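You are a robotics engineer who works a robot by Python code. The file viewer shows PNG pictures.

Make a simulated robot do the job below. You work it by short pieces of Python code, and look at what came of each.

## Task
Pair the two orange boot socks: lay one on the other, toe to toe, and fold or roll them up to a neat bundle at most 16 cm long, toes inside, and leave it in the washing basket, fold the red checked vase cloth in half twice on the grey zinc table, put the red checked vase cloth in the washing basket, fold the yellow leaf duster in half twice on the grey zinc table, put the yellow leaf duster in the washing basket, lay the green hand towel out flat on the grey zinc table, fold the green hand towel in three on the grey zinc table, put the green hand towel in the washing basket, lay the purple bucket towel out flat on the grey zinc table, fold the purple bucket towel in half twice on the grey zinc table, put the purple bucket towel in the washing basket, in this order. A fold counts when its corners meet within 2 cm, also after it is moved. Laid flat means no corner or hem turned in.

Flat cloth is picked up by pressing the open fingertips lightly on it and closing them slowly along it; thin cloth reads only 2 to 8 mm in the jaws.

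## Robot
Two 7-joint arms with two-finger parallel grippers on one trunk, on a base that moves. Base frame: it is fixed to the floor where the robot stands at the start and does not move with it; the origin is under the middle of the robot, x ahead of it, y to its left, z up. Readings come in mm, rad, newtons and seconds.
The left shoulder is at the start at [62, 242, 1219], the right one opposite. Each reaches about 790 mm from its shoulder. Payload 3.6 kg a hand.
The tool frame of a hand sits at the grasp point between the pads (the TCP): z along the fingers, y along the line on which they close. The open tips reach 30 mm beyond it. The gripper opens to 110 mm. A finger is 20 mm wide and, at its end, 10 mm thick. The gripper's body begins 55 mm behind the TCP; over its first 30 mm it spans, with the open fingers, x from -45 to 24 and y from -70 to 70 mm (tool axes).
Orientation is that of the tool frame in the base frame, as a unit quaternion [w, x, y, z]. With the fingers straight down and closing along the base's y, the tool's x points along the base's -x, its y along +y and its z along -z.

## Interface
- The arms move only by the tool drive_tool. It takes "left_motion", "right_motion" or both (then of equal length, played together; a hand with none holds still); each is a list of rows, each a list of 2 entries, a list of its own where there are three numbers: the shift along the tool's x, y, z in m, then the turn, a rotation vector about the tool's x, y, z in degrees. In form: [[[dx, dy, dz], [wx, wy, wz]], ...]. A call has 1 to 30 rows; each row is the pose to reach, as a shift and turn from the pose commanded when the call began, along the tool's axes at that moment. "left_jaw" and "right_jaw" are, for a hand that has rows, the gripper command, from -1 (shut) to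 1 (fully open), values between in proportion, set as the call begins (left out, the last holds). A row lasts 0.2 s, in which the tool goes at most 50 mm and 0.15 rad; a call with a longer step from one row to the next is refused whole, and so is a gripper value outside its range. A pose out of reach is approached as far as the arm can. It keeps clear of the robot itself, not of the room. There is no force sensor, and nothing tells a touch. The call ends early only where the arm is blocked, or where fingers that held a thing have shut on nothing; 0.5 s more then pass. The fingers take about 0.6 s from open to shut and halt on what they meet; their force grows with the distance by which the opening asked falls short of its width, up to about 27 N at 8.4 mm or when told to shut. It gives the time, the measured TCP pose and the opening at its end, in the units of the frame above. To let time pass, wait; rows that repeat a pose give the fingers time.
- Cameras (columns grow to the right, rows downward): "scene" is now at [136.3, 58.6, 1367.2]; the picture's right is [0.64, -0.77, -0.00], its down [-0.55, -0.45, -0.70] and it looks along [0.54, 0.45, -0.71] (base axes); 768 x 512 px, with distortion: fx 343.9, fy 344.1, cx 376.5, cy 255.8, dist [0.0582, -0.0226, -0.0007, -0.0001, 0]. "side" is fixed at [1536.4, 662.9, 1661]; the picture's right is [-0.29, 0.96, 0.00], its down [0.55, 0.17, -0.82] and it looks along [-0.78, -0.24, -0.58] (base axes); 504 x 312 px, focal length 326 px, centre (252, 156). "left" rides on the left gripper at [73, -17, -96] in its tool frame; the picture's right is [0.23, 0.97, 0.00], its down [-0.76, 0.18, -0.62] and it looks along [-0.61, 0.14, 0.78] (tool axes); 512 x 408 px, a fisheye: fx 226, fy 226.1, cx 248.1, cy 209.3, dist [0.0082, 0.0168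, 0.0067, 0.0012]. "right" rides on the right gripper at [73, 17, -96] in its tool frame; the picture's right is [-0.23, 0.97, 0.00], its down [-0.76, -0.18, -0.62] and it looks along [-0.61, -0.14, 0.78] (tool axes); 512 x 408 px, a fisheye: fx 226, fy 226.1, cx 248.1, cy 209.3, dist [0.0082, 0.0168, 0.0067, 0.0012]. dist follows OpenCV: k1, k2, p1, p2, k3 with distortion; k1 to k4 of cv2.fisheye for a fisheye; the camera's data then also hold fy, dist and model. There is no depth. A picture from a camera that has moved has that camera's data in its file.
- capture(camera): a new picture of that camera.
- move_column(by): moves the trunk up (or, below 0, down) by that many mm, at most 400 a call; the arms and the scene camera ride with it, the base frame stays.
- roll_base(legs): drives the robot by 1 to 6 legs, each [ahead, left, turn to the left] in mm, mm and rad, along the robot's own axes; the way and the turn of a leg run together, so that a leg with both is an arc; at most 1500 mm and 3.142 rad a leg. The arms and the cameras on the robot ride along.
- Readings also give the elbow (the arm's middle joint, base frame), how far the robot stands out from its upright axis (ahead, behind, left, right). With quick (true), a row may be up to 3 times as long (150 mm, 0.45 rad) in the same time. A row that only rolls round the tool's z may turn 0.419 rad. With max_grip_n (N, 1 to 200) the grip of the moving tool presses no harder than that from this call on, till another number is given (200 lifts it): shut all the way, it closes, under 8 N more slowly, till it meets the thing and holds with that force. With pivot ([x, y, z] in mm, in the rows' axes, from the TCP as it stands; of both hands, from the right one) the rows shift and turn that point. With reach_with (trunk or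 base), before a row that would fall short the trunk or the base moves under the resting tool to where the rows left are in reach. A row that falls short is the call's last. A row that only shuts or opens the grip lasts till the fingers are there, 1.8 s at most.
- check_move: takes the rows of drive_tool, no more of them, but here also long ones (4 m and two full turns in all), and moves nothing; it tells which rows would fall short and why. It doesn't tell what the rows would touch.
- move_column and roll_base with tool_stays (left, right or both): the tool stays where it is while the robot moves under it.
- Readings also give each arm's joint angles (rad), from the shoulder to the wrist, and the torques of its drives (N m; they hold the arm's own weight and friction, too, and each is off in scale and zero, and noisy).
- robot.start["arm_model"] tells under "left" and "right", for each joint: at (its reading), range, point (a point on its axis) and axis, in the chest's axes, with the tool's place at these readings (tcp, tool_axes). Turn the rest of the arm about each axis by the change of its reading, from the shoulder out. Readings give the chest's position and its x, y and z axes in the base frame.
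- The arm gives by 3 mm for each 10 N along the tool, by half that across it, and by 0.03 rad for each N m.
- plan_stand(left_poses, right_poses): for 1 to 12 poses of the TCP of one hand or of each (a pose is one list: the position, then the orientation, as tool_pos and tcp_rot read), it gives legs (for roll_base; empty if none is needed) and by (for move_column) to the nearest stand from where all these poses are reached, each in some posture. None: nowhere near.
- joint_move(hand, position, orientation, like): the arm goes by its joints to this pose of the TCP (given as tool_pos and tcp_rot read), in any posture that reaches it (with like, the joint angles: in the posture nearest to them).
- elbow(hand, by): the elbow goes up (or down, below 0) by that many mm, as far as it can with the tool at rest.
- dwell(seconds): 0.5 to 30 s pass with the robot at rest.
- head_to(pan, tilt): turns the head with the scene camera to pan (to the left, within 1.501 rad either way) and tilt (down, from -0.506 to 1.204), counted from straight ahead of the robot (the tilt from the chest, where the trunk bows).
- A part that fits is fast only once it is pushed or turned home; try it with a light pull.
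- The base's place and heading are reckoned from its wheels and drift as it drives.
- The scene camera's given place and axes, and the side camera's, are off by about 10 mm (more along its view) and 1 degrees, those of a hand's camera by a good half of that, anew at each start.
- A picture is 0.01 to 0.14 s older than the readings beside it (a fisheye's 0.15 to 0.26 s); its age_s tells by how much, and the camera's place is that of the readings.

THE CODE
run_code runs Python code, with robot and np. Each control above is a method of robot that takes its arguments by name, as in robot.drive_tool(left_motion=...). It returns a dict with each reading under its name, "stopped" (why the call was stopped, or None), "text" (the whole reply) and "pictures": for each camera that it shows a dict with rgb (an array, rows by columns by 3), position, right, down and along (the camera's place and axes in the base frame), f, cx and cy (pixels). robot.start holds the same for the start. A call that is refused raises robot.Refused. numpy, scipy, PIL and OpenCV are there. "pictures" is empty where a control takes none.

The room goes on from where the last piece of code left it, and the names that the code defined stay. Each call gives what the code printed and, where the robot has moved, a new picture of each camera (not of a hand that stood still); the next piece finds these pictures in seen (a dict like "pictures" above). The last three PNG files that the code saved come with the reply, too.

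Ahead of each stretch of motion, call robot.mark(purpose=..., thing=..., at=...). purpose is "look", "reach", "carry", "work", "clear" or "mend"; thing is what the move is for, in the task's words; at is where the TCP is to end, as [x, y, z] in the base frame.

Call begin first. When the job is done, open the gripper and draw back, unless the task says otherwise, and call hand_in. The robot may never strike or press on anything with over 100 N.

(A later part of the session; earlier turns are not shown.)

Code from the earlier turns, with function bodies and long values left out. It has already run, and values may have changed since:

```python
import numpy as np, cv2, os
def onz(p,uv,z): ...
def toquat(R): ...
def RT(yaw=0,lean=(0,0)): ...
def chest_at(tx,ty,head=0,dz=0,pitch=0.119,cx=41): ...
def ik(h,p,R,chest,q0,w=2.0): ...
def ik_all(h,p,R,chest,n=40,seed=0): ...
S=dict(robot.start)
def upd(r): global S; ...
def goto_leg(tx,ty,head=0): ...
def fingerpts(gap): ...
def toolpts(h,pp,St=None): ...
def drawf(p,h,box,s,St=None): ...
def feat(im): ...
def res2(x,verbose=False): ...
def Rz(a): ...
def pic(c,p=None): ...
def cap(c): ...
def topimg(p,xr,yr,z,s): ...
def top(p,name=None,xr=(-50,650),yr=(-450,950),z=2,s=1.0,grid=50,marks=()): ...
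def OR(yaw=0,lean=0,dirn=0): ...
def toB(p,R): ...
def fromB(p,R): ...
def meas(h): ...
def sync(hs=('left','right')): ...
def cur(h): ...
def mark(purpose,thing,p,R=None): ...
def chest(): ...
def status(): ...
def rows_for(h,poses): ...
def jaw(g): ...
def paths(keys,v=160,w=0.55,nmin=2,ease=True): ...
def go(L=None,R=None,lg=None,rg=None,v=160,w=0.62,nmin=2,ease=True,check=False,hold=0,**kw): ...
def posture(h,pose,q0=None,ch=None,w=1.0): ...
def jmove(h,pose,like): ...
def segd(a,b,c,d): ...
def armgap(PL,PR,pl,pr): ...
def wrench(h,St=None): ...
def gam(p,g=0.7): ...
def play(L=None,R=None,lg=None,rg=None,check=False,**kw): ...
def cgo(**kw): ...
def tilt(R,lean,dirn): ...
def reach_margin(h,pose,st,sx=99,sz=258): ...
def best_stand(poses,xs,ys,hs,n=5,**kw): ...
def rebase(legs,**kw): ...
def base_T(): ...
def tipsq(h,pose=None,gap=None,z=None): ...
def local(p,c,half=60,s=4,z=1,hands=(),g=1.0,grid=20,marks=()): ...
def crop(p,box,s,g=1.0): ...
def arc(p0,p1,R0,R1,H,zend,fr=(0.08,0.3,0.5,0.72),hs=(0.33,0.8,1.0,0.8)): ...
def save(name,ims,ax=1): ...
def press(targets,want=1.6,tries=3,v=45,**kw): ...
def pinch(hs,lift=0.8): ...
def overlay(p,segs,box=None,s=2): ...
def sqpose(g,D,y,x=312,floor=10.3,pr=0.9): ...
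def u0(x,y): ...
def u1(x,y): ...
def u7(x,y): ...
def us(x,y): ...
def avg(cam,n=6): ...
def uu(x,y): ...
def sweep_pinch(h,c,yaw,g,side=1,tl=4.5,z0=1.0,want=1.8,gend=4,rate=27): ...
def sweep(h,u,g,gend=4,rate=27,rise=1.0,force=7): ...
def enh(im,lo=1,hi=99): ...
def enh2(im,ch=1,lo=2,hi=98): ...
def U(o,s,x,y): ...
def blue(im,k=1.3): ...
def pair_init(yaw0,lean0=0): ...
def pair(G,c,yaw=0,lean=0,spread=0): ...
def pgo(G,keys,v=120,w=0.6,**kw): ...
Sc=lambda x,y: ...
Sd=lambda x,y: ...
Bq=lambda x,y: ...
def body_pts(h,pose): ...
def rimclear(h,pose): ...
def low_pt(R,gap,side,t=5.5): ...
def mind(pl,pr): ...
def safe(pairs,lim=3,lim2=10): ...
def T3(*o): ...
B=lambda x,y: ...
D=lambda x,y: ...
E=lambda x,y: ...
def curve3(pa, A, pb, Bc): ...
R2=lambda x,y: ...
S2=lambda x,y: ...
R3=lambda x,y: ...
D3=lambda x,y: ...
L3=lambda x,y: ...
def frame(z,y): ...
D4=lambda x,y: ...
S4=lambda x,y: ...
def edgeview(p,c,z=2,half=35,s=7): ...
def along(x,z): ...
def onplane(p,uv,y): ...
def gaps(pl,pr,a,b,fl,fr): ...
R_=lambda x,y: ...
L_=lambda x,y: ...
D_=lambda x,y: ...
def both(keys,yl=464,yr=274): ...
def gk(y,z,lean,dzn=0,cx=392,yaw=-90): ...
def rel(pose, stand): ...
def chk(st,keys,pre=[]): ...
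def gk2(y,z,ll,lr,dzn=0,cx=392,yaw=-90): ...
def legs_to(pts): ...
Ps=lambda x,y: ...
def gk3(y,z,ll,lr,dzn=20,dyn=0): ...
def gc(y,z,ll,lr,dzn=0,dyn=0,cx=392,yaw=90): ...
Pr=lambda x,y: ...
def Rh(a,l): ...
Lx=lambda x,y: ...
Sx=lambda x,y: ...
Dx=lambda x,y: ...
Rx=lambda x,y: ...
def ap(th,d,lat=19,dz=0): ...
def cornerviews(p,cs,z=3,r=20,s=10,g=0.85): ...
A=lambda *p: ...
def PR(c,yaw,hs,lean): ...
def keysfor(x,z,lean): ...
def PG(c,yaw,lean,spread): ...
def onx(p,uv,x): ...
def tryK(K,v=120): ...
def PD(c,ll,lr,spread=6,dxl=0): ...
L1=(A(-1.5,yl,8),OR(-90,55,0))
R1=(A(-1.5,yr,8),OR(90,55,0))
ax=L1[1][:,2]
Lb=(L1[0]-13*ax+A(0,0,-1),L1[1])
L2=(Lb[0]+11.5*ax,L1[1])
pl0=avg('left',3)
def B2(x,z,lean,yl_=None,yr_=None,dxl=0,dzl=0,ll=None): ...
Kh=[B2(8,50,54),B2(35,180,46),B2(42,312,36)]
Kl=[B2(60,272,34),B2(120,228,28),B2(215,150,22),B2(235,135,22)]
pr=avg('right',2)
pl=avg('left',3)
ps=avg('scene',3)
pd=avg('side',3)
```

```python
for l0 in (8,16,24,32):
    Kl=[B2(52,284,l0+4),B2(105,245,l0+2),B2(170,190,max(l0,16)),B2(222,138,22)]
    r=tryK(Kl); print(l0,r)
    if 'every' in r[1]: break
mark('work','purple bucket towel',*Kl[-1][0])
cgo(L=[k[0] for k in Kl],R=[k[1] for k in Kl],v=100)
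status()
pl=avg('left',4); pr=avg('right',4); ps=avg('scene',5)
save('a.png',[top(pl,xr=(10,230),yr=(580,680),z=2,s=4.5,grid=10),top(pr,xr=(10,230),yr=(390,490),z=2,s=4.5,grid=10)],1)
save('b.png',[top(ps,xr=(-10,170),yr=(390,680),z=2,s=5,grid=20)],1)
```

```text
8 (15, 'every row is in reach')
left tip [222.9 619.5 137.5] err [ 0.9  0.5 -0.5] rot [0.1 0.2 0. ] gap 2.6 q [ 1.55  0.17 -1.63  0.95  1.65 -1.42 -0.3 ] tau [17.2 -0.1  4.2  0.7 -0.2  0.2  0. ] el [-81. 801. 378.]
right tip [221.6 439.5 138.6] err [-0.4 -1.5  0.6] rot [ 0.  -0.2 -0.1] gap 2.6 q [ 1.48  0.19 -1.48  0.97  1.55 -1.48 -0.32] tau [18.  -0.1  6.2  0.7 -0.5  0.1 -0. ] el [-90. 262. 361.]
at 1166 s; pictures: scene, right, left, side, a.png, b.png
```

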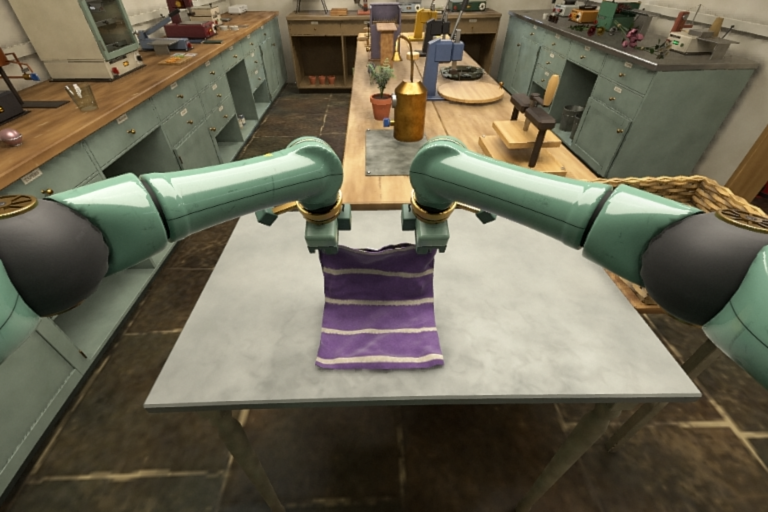

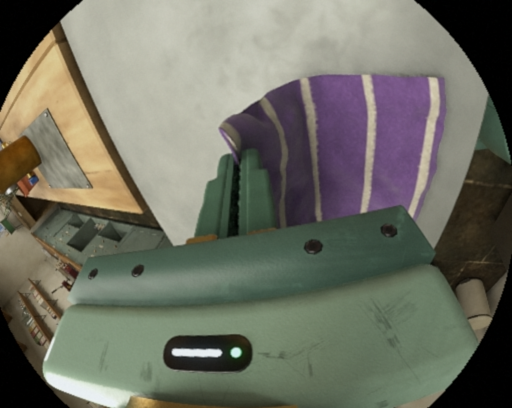

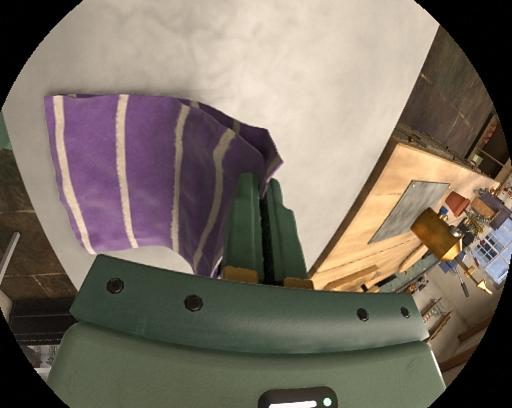

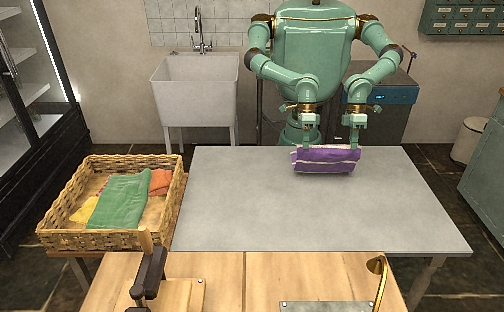

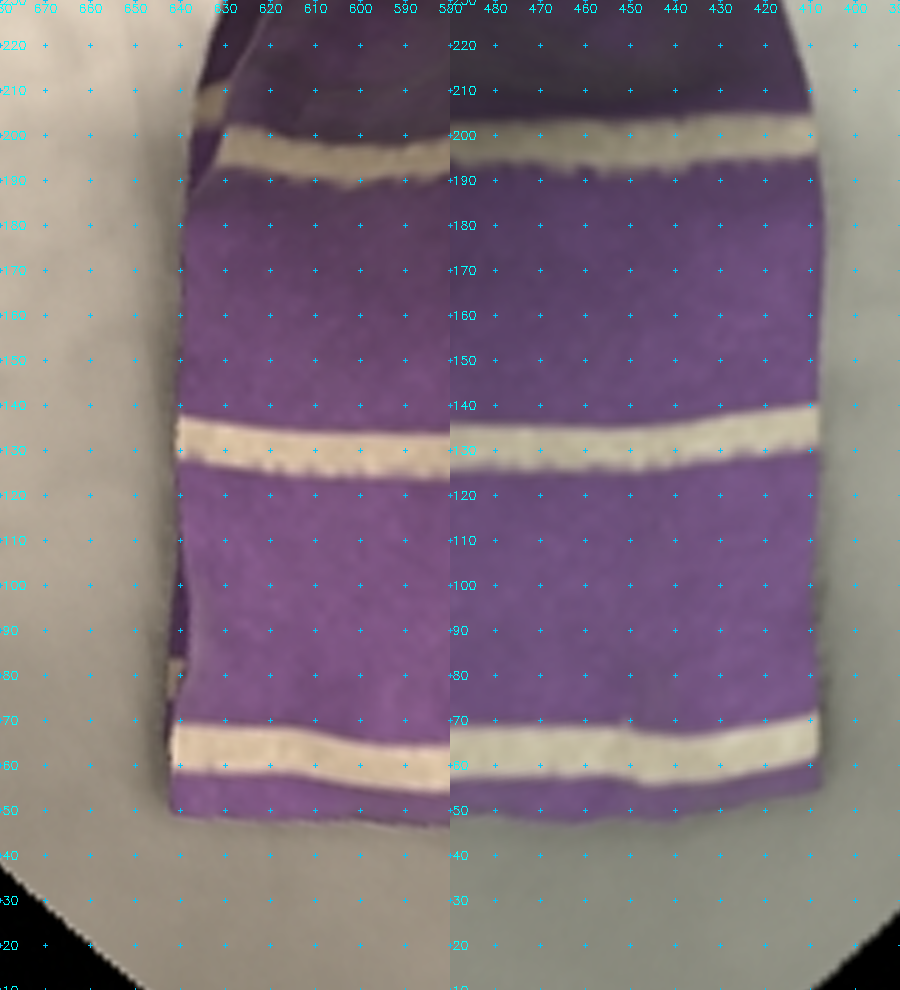

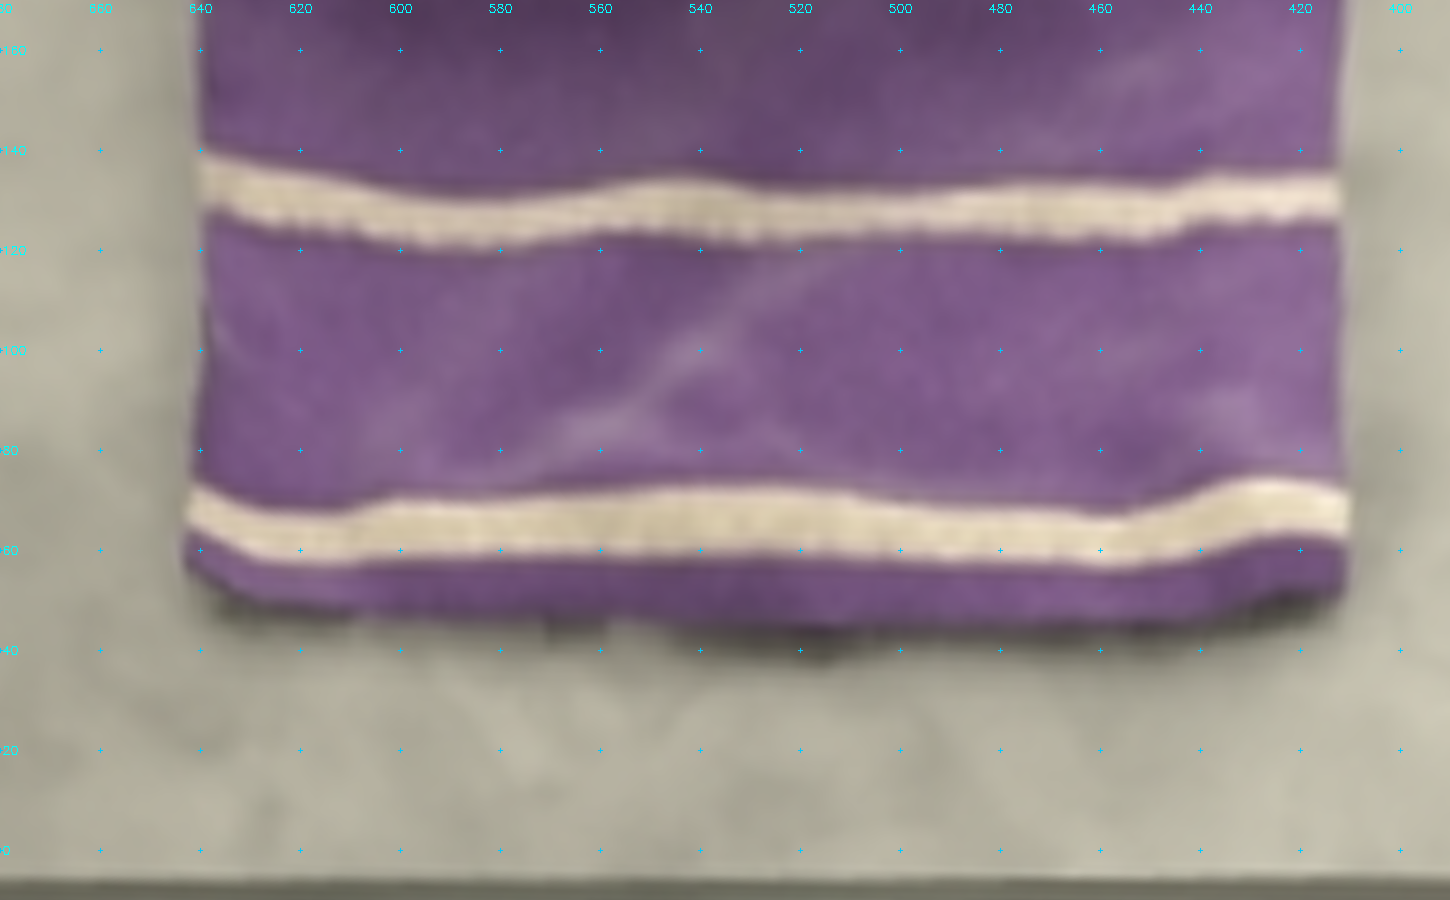

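```python
for l0 in (-35,-28,-22,-15):
    Kh=[B2(150,215,l0*0.2),B2(75,290,l0*0.8),B2(45,305,l0)]
    Kl=[B2(56,282,l0),B2(108,245,l0*0.8),B2(172,190,0),B2(222,138,20)]
    print(l0,tryK(Kh+Kl))
```

```text
-35 (23, 'left hand would fall short: row 9, 10, 11, 12, 13, 14, 15, 16, 17 (row 9: joint 5, 6 at its end (1 is at the shoulder); short by 18.0 mm and 0.07 rad; another posture of the arm reaches the last pose; with reach_with the robot looks for a place from which the rows are in reach) | right hand would fall short: row 9, 10, 11, 12, 13, 14, 15, 16, 17 (row 9: joint 5, 6 at its end (1 is at the shoulder); short by 19.0 mm and')
-28 (22, 'left hand would fall short: row 9, 10, 11, 12, 13 (row 9: joint 5 at its end (1 is at the shoulder); short by 9.0 mm and 0.035 rad; another posture of the arm reaches the last pose; with reach_with the robot looks for a place from which the rows are in reach) | right hand would fall short: row 9, 10, 11, 12, 13 (row 9: joint 5 at its end (1 is at the shoulder); short by 10.0 mm and 0.035 rad; another posture of the arm')
-22 (21, 'left hand would fall short: row 10, 11 (row 10: joint 5 at its end (1 is at the shoulder); short by 27.0 mm and 0.052 rad; another posture of the arm reaches the last pose; with reach_with the robot looks for a place from which the rows are in reach) | right hand would fall short: row 10, 11, 12 (row 10: joint 5 at its end (1 is at the shoulder); short by 27.0 mm and 0.052 rad; another posture of the arm reaches the la')
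-15 (21, 'every row is in reach')
at 1166 s; pictures: scene, side
```

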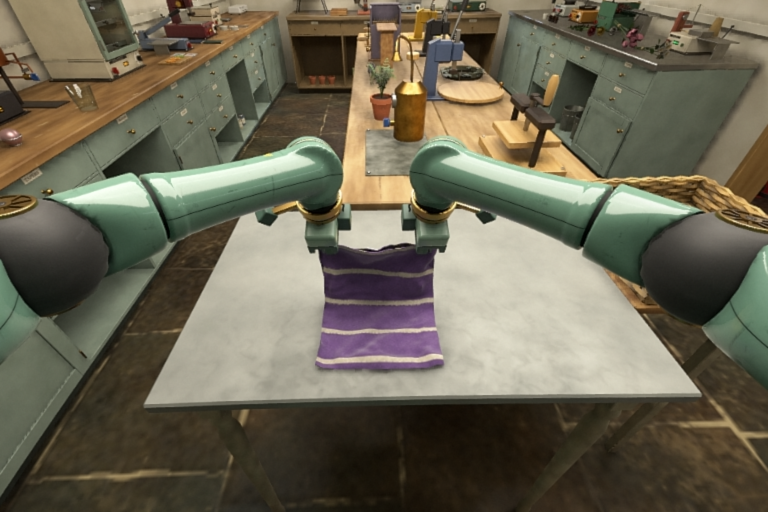

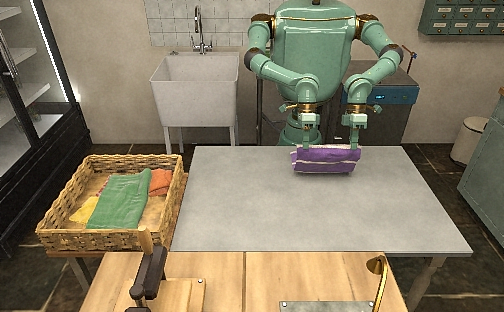

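```python
def B3(x,z,lean,dxl=3,yl_=619,yr_=437):
    return (A(x+dxl,yl_,z),OR(-90,lean,0)),(A(x-dxl,yr_,z),OR(90,lean,0))
Kf=[B3(208,131,24),B3(165,125,30),B3(120,100,38),B3(99,72,44),B3(81,40,48)]
print(tryK(Kf+[B3(71,18,50)]))
mark('work','purple bucket towel',*B3(71,18,50)[0])
cgo(L=[k[0] for k in Kf],R=[k[1] for k in Kf],v=85)
status()
pl=avg('left',4); pr=avg('right',4); ps=avg('scene',5); pd=avg('side',5)
save('a.png',[crop(pl,(150,70,400,280),3.4,0.6),crop(pr,(100,50,350,260),3.4,0.6)],1)
save('b.png',[crop(ps,(290,280,470,400),5,0.6),crop(pd,(280,125,370,190),8,0.8)],1)
```

```text
(11, 'every row is in reach')
left tip [ 84.2 618.6  39.4] err [ 0.2 -0.4 -0.6] rot [-0.2  0.2 -0.2] gap 2.9 q [ 1.32  0.43 -1.92  1.82  0.7  -1.54  0.71] tau [12.8  0.4  4.4  2.8 -0.5 -0.4 -0.1] el [-116.  882.  305.]
right tip [ 77.  436.6  40.3] err [-1.  -0.4  0.3] rot [-0.2 -0.3 -0.1] gap 2.6 q [ 1.17  0.51 -1.74  1.86  0.63 -1.57  0.57] tau [12.5  0.9  6.8  2.3 -0.9 -0.4 -0. ] el [-147.  167.  272.]
at 1169 s; pictures: scene, right, left, side, a.png, b.png
```

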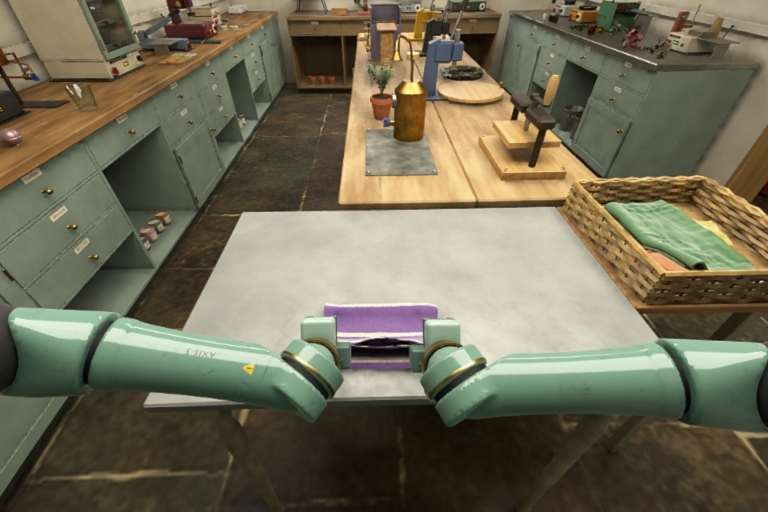

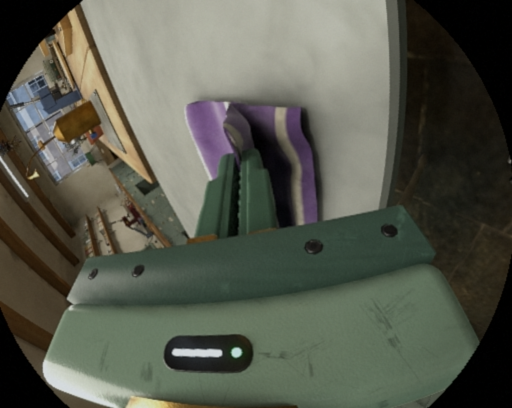

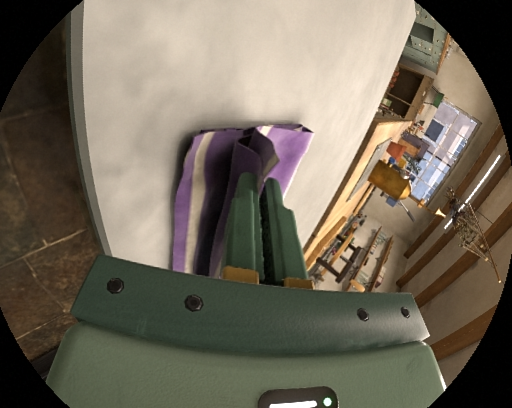

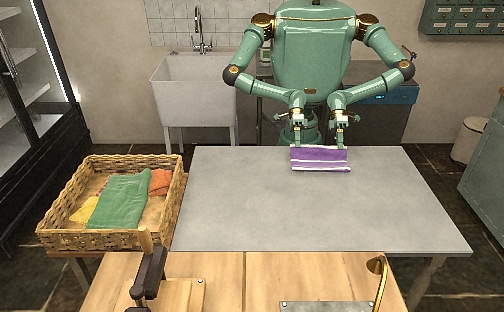

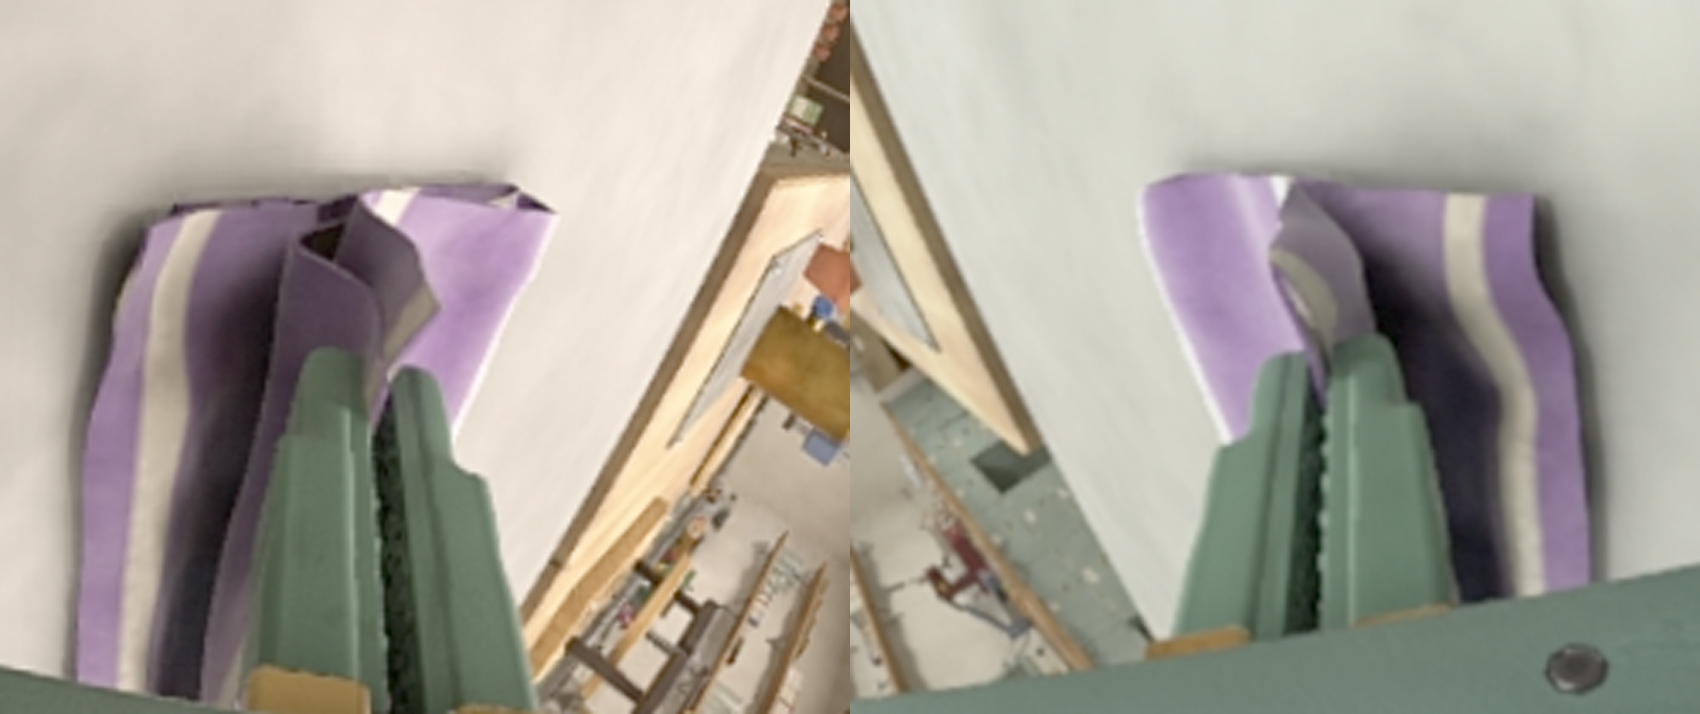

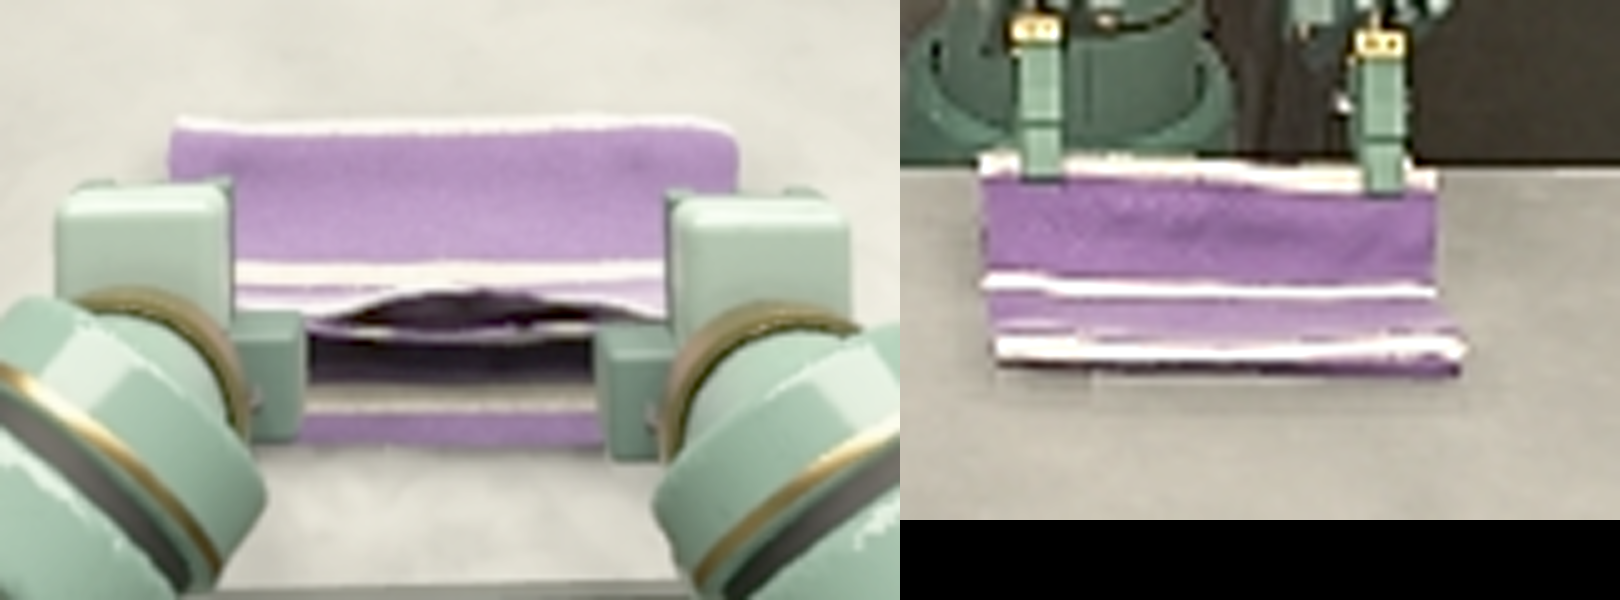

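```python
print('stripe L',T3((pl,U((150,70),3.4,402,192)),(pd,U((280,125),8,1433-900,292))))
print('stripe R',T3((pr,U((100,50),3.4,1280-850,178)),(pd,U((280,125),8,985-900,282))))
for z in (6,10,14): print(z,onz(ps,[U((290,280),5,250,273),U((290,280),5,450,271),U((290,280),5,650,271)],z).round())
print('bottom hem',onz(ps,[U((290,280),5,320,443),U((290,280),5,590,445)],3).round())
print('B+ ',onz(pl,[U((150,70),3.4,146,228)],7).round(),'T+',onz(pl,[U((150,70),3.4,175,204)],1).round(),'R corner',onz(pr,[U((100,50),3.4,1533-850,197)],4).round())
print('fold',onz(ps,[U((290,280),5,180,120),U((290,280),5,450,120),U((290,280),5,720,120)],12).round())
print('T- held',T3((pl,U((150,70),3.4,440,305)),(pd,U((280,125),8,1438-900,172))), 'held R',T3((pr,U((100,50),3.4,1272-850,250)),(pd,U((280,125),8,980-900,160))))
```

```text
stripe L (array([129.6, 640.4,   6.2]), array([2., 2.]))
stripe R (array([122.9, 406.8,   7.3]), array([2.4, 2.4]))
6 [[118. 602.   6.]
 [117. 525.   6.]
 [115. 447.   6.]]
10 [[115. 602.  10.]
 [114. 525.  10.]
 [112. 448.  10.]]
14 [[112. 601.  14.]
 [111. 525.  14.]
 [109. 448.  14.]]
bottom hem [[ 46. 573.   3.]
 [ 43. 477.   3.]]
B+  [[ 58. 643.   7.]] T+ [[ 68. 643.   1.]] R corner [[ 53. 408.   4.]]
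fold [[192. 635.  12.]
 [189. 523.  12.]
 [186. 410.  12.]]
T- held (array([ 83.7, 644.3,  50. ]), array([0.1, 0.1])) held R (array([ 70.9, 406.2,  47.9]), array([2.6, 2.6]))
at 1169 s; pictures: none, as the robot has not moved
```

```python
Ku=[B3(102,74,44),B3(128,103,38),B3(172,124,31),B3(205,127,26)]
Kf=[B3(170,123,31),B3(126,99,38),B3(105,71,44),B3(87,40,48)]
mark('work','purple bucket towel',*B3(76,18,50)[0])
cgo(L=[k[0] for k in Ku+Kf],R=[k[1] for k in Ku+Kf],v=90)
status()
pl=avg('left',4); pr=avg('right',4); ps=avg('scene',5); pd=avg('side',5)
save('a.png',[crop(pl,(150,70,400,280),3.4,0.6),crop(pr,(100,50,350,260),3.4,0.6)],1)
save('b.png',[crop(ps,(290,280,470,400),5,0.6),crop(pd,(280,125,370,190),8,0.8)],1)
```

```text
left tip [ 90.1 618.8  39.9] err [ 0.1 -0.2 -0.1] rot [-0.1  0.2 -0.1] gap 2.9 q [ 1.35  0.42 -1.94  1.8   0.72 -1.51  0.71] tau [12.4  0.9  4.1  2.7 -0.5 -0.5  0. ] el [-112.  879.  310.]
right tip [ 83.3 436.2  39.4] err [-0.7 -0.8 -0.6] rot [ 0.1 -0.2 -0.1] gap 2.6 q [ 1.19  0.5  -1.76  1.83  0.63 -1.54  0.56] tau [12.7 -0.2  6.8  1.9 -0.7 -0.3 -0.1] el [-144.  168.  276.]
at 1173 s; pictures: scene, right, left, side, a.png, b.png
```

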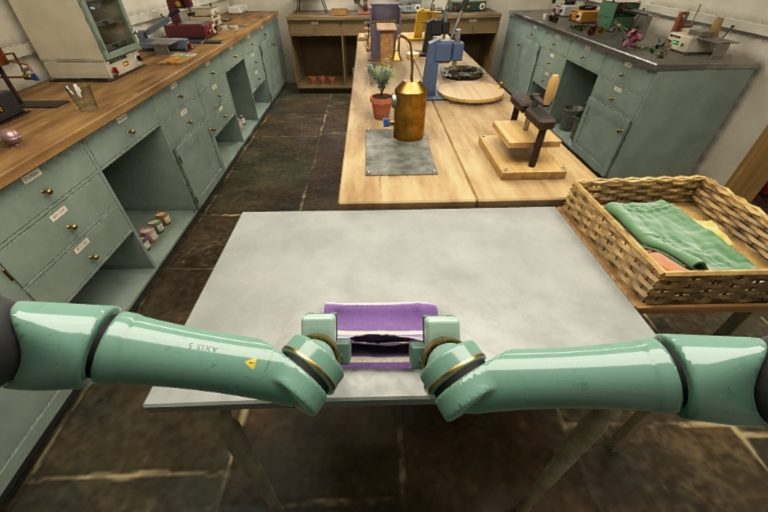

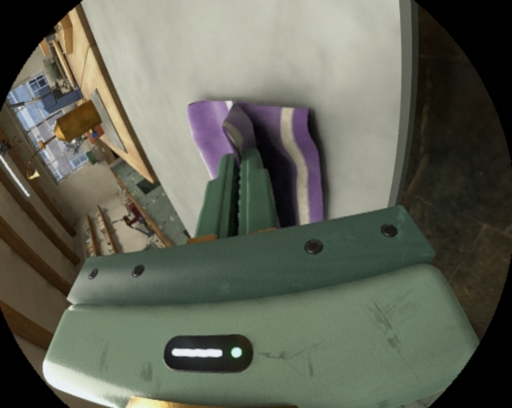

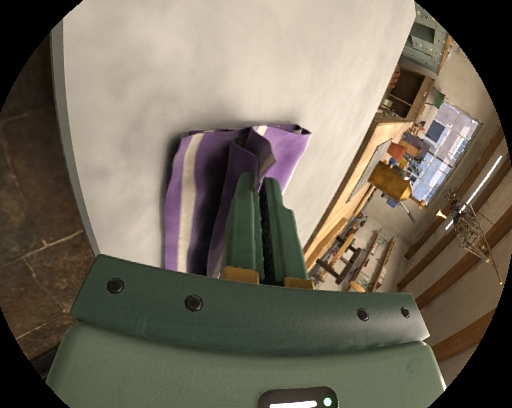

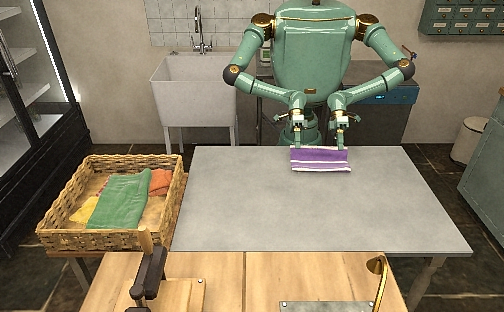

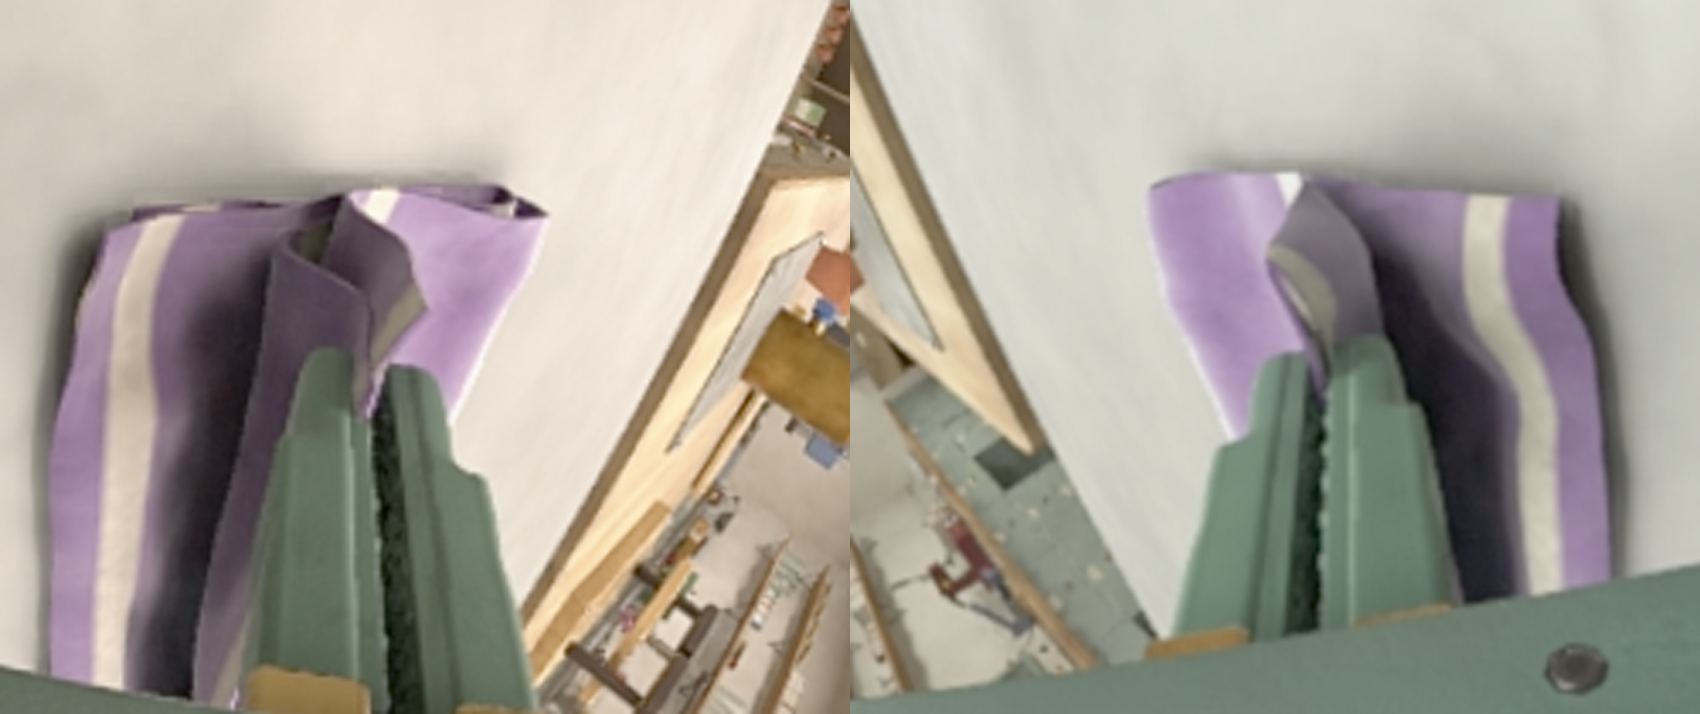

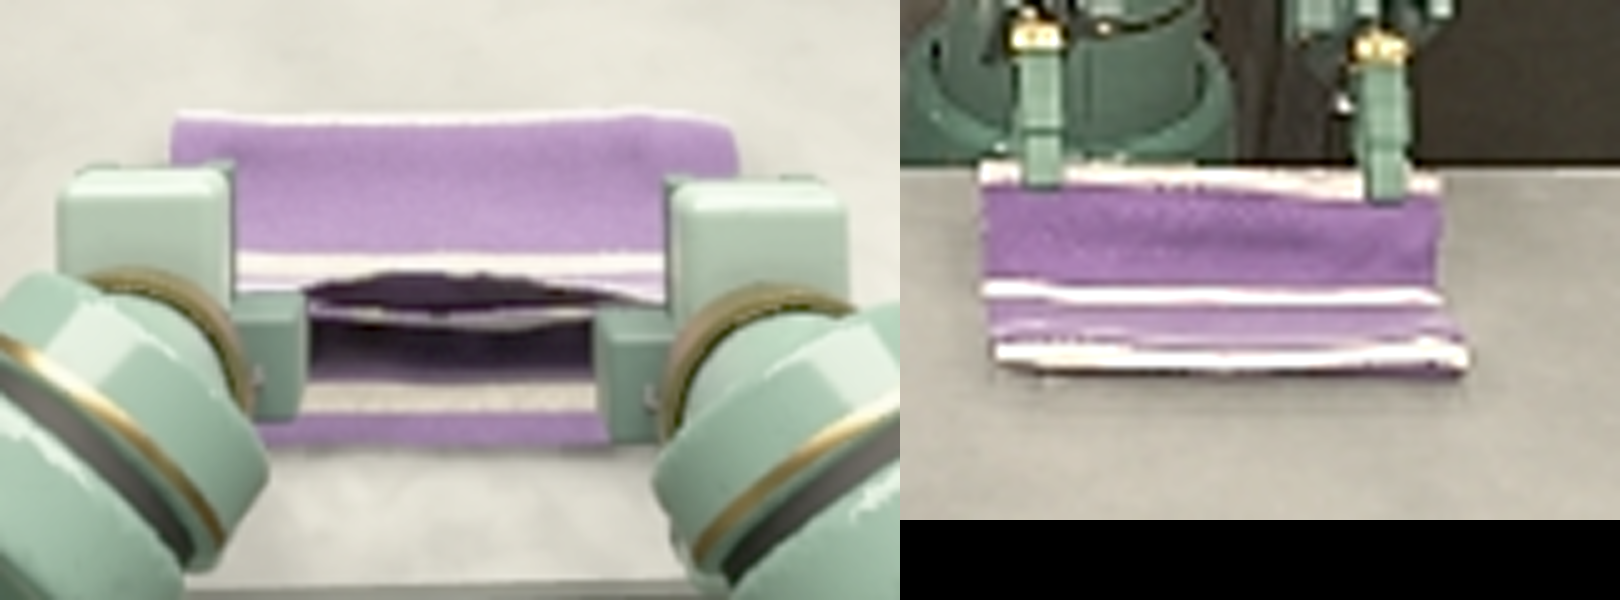

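```python
status()
```

```text
left tip [ 90.1 618.8  39.9] err [ 0.1 -0.2 -0.1] rot [-0.1  0.2 -0.1] gap 2.9 q [ 1.35  0.42 -1.94  1.8   0.72 -1.51  0.71] tau [12.4  0.9  4.1  2.7 -0.5 -0.5  0. ] el [-112.  879.  310.]
right tip [ 83.3 436.2  39.4] err [-0.7 -0.8 -0.6] rot [ 0.1 -0.2 -0.1] gap 2.6 q [ 1.19  0.5  -1.76  1.83  0.63 -1.54  0.56] tau [12.7 -0.2  6.8  1.9 -0.7 -0.3 -0.1] el [-144.  168.  276.]
at 1173 s; pictures: none, as the robot has not moved
```

```python
K=[B3(84,29,49),B3(76,18,50)]
print(tryK(K))
mark('work','purple bucket towel',*K[-1][0])
cgo(L=[k[0] for k in K],R=[k[1] for k in K],v=50)
status()
ps=avg('scene'); pl=avg('left',4); pr=avg('right',4); pd=avg('side')
save('a.png',[top(ps,xr=(-20,260),yr=(360,700),z=5,s=3,grid=20)],1)
save('b.png',[cv2.resize(pl['rgb'],None,fx=1.6,fy=1.6,interpolation=cv2.INTER_CUBIC),cv2.resize(pr['rgb'],None,fx=1.6,fy=1.6,interpolation=cv2.INTER_CUBIC)],1)
```

```text
(3, 'every row is in reach')
left tip [ 79.1 618.9  17.4] err [ 0.1 -0.1 -0.6] rot [0.3 0.  0.2] gap 2.9 q [ 1.27  0.4  -1.96  1.78  0.62 -1.55  0.77] tau [12.5  0.3  3.9  2.5 -0.5 -0.6 -0. ] el [-119.  875.  289.]
right tip [ 72.6 436.   17.7] err [-0.4 -1.  -0.3] rot [0.  0.3 0. ] gap 2.6 q [ 1.13  0.5  -1.78  1.82  0.52 -1.54  0.61] tau [12.   0.1  6.5  1.6 -0.8 -0.5 -0. ] el [-152.  170.  260.]
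at 1175 s; pictures: scene, right, left, side, a.png, b.png
```

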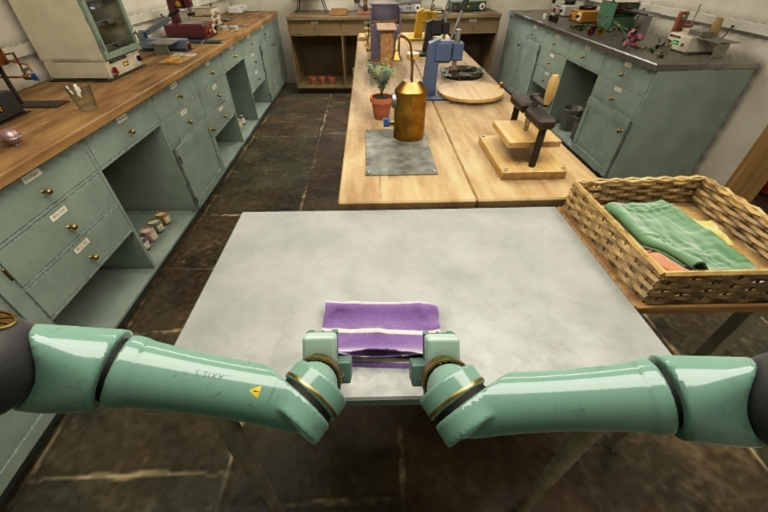

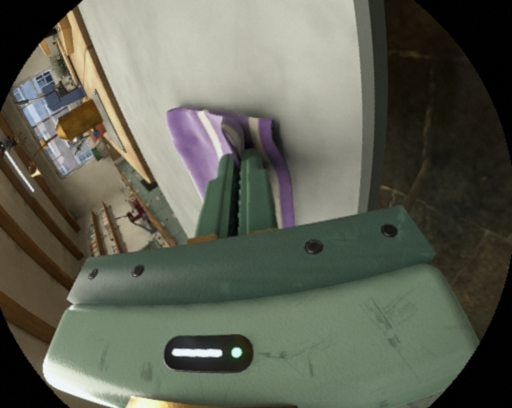

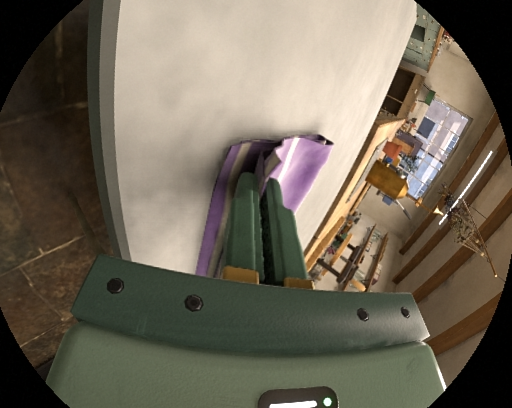

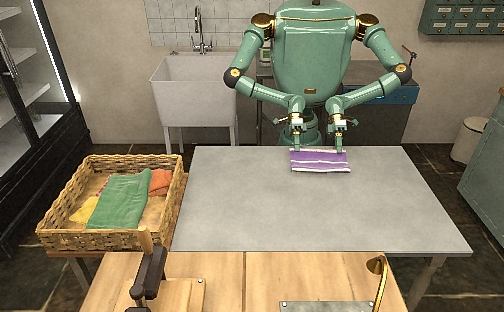

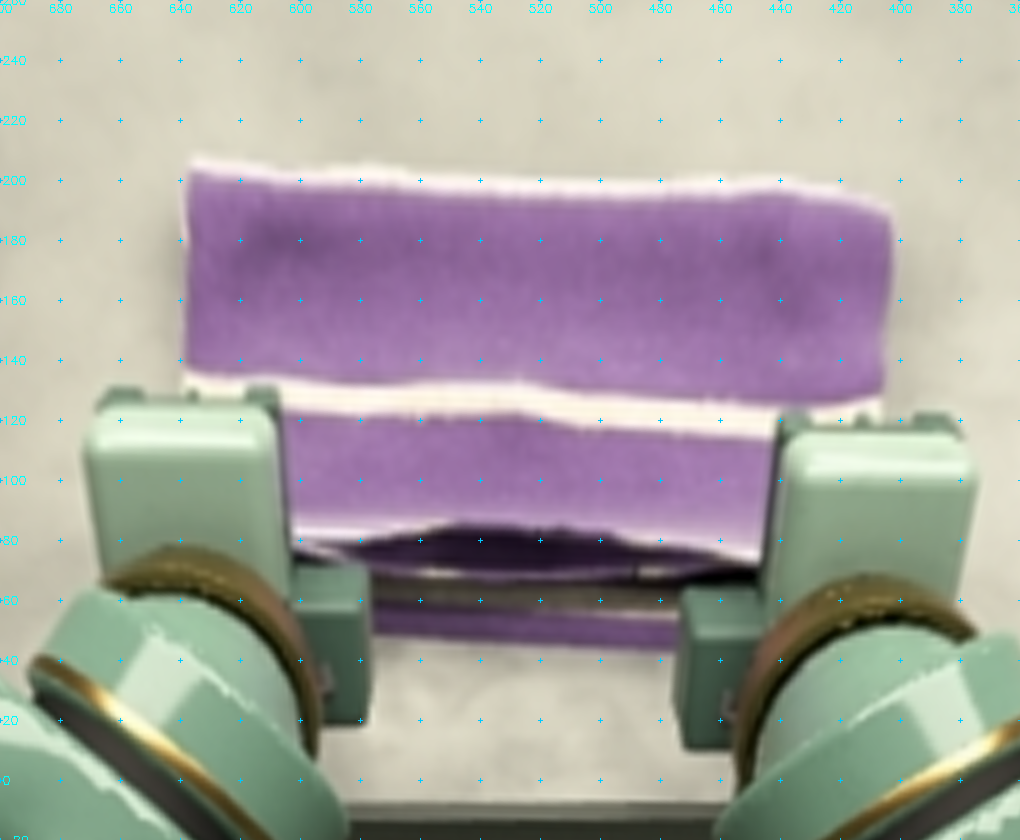

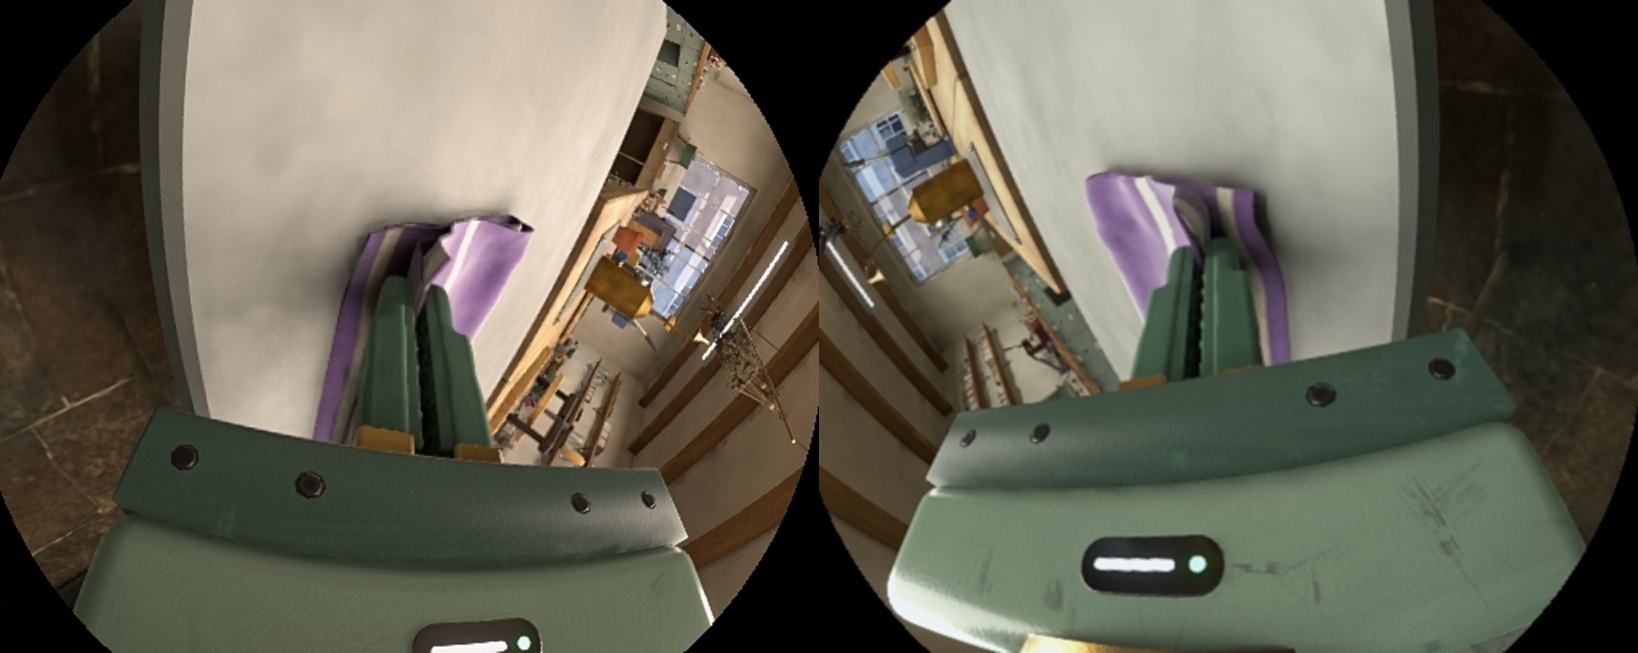

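```python
save('a.png',[crop(pl,(205,115,345,215),6,10),crop(pr,(155,90,295,190),6,10)],1)
save('b.png',[crop(pd,(280,140,360,180),14,10)],1)
```

```text
at 1175 s; pictures: a.png, b.png
```

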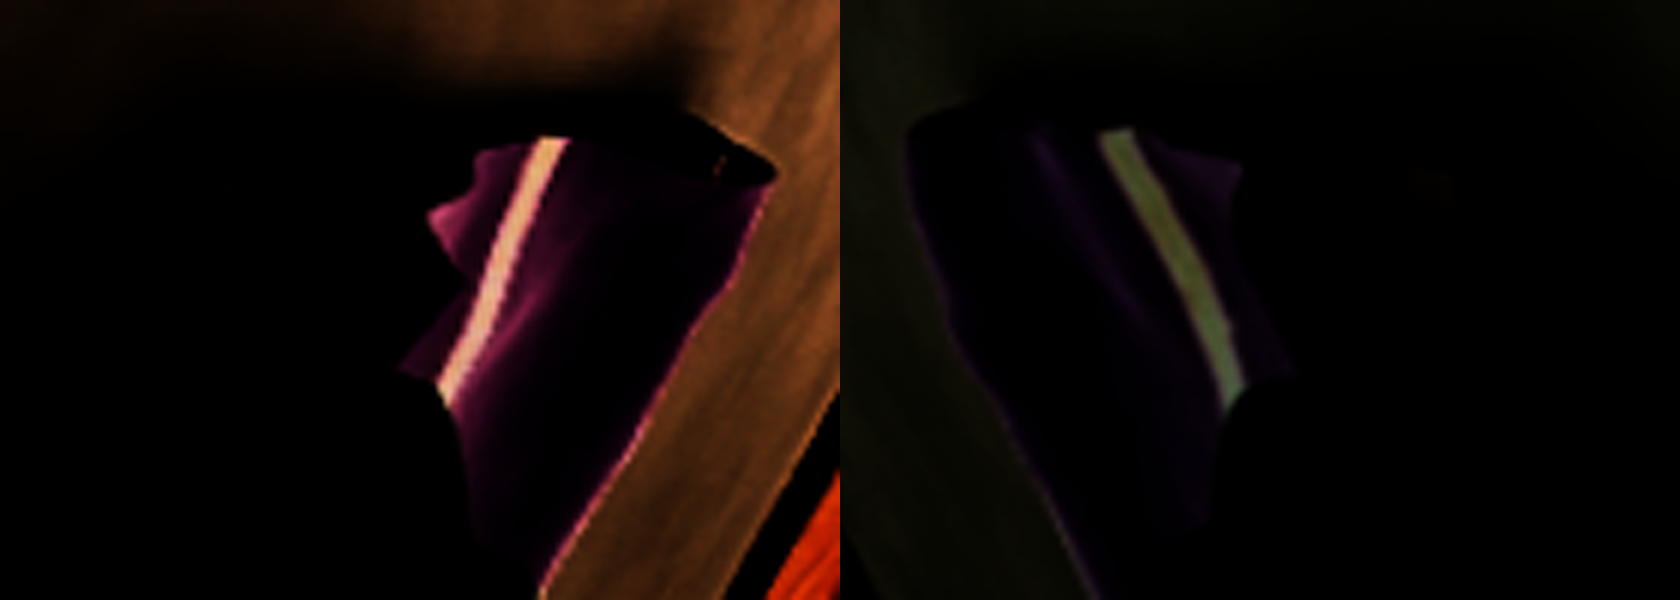

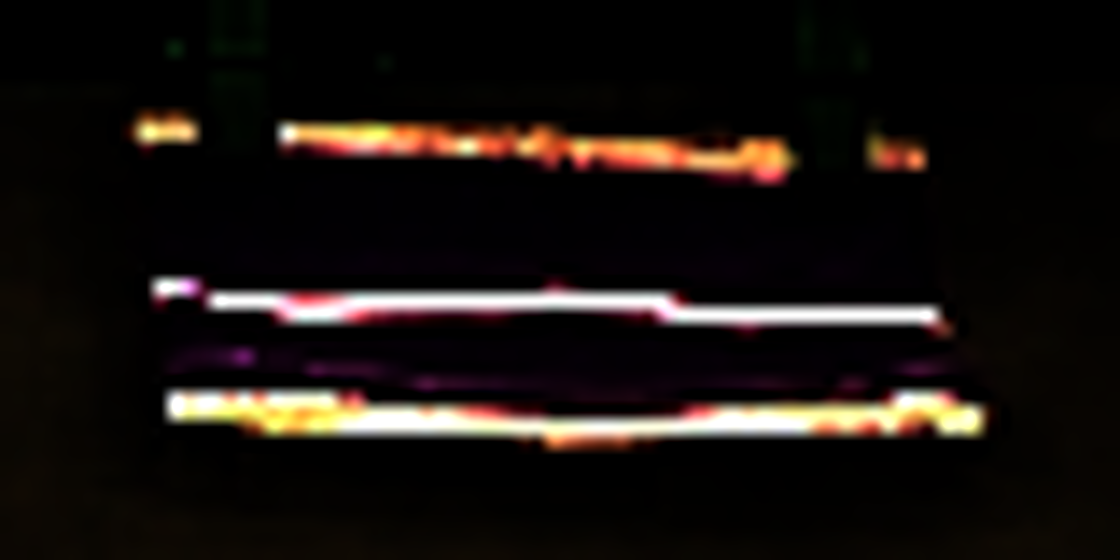

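```python
save('a.png',[crop(pl,(205,115,345,215),6,0.8),crop(pr,(155,90,295,190),6,0.8)],1)
save('b.png',[crop(pd,(280,140,360,180),14,1)],1)
```

```text
at 1175 s; pictures: a.png, b.png
```

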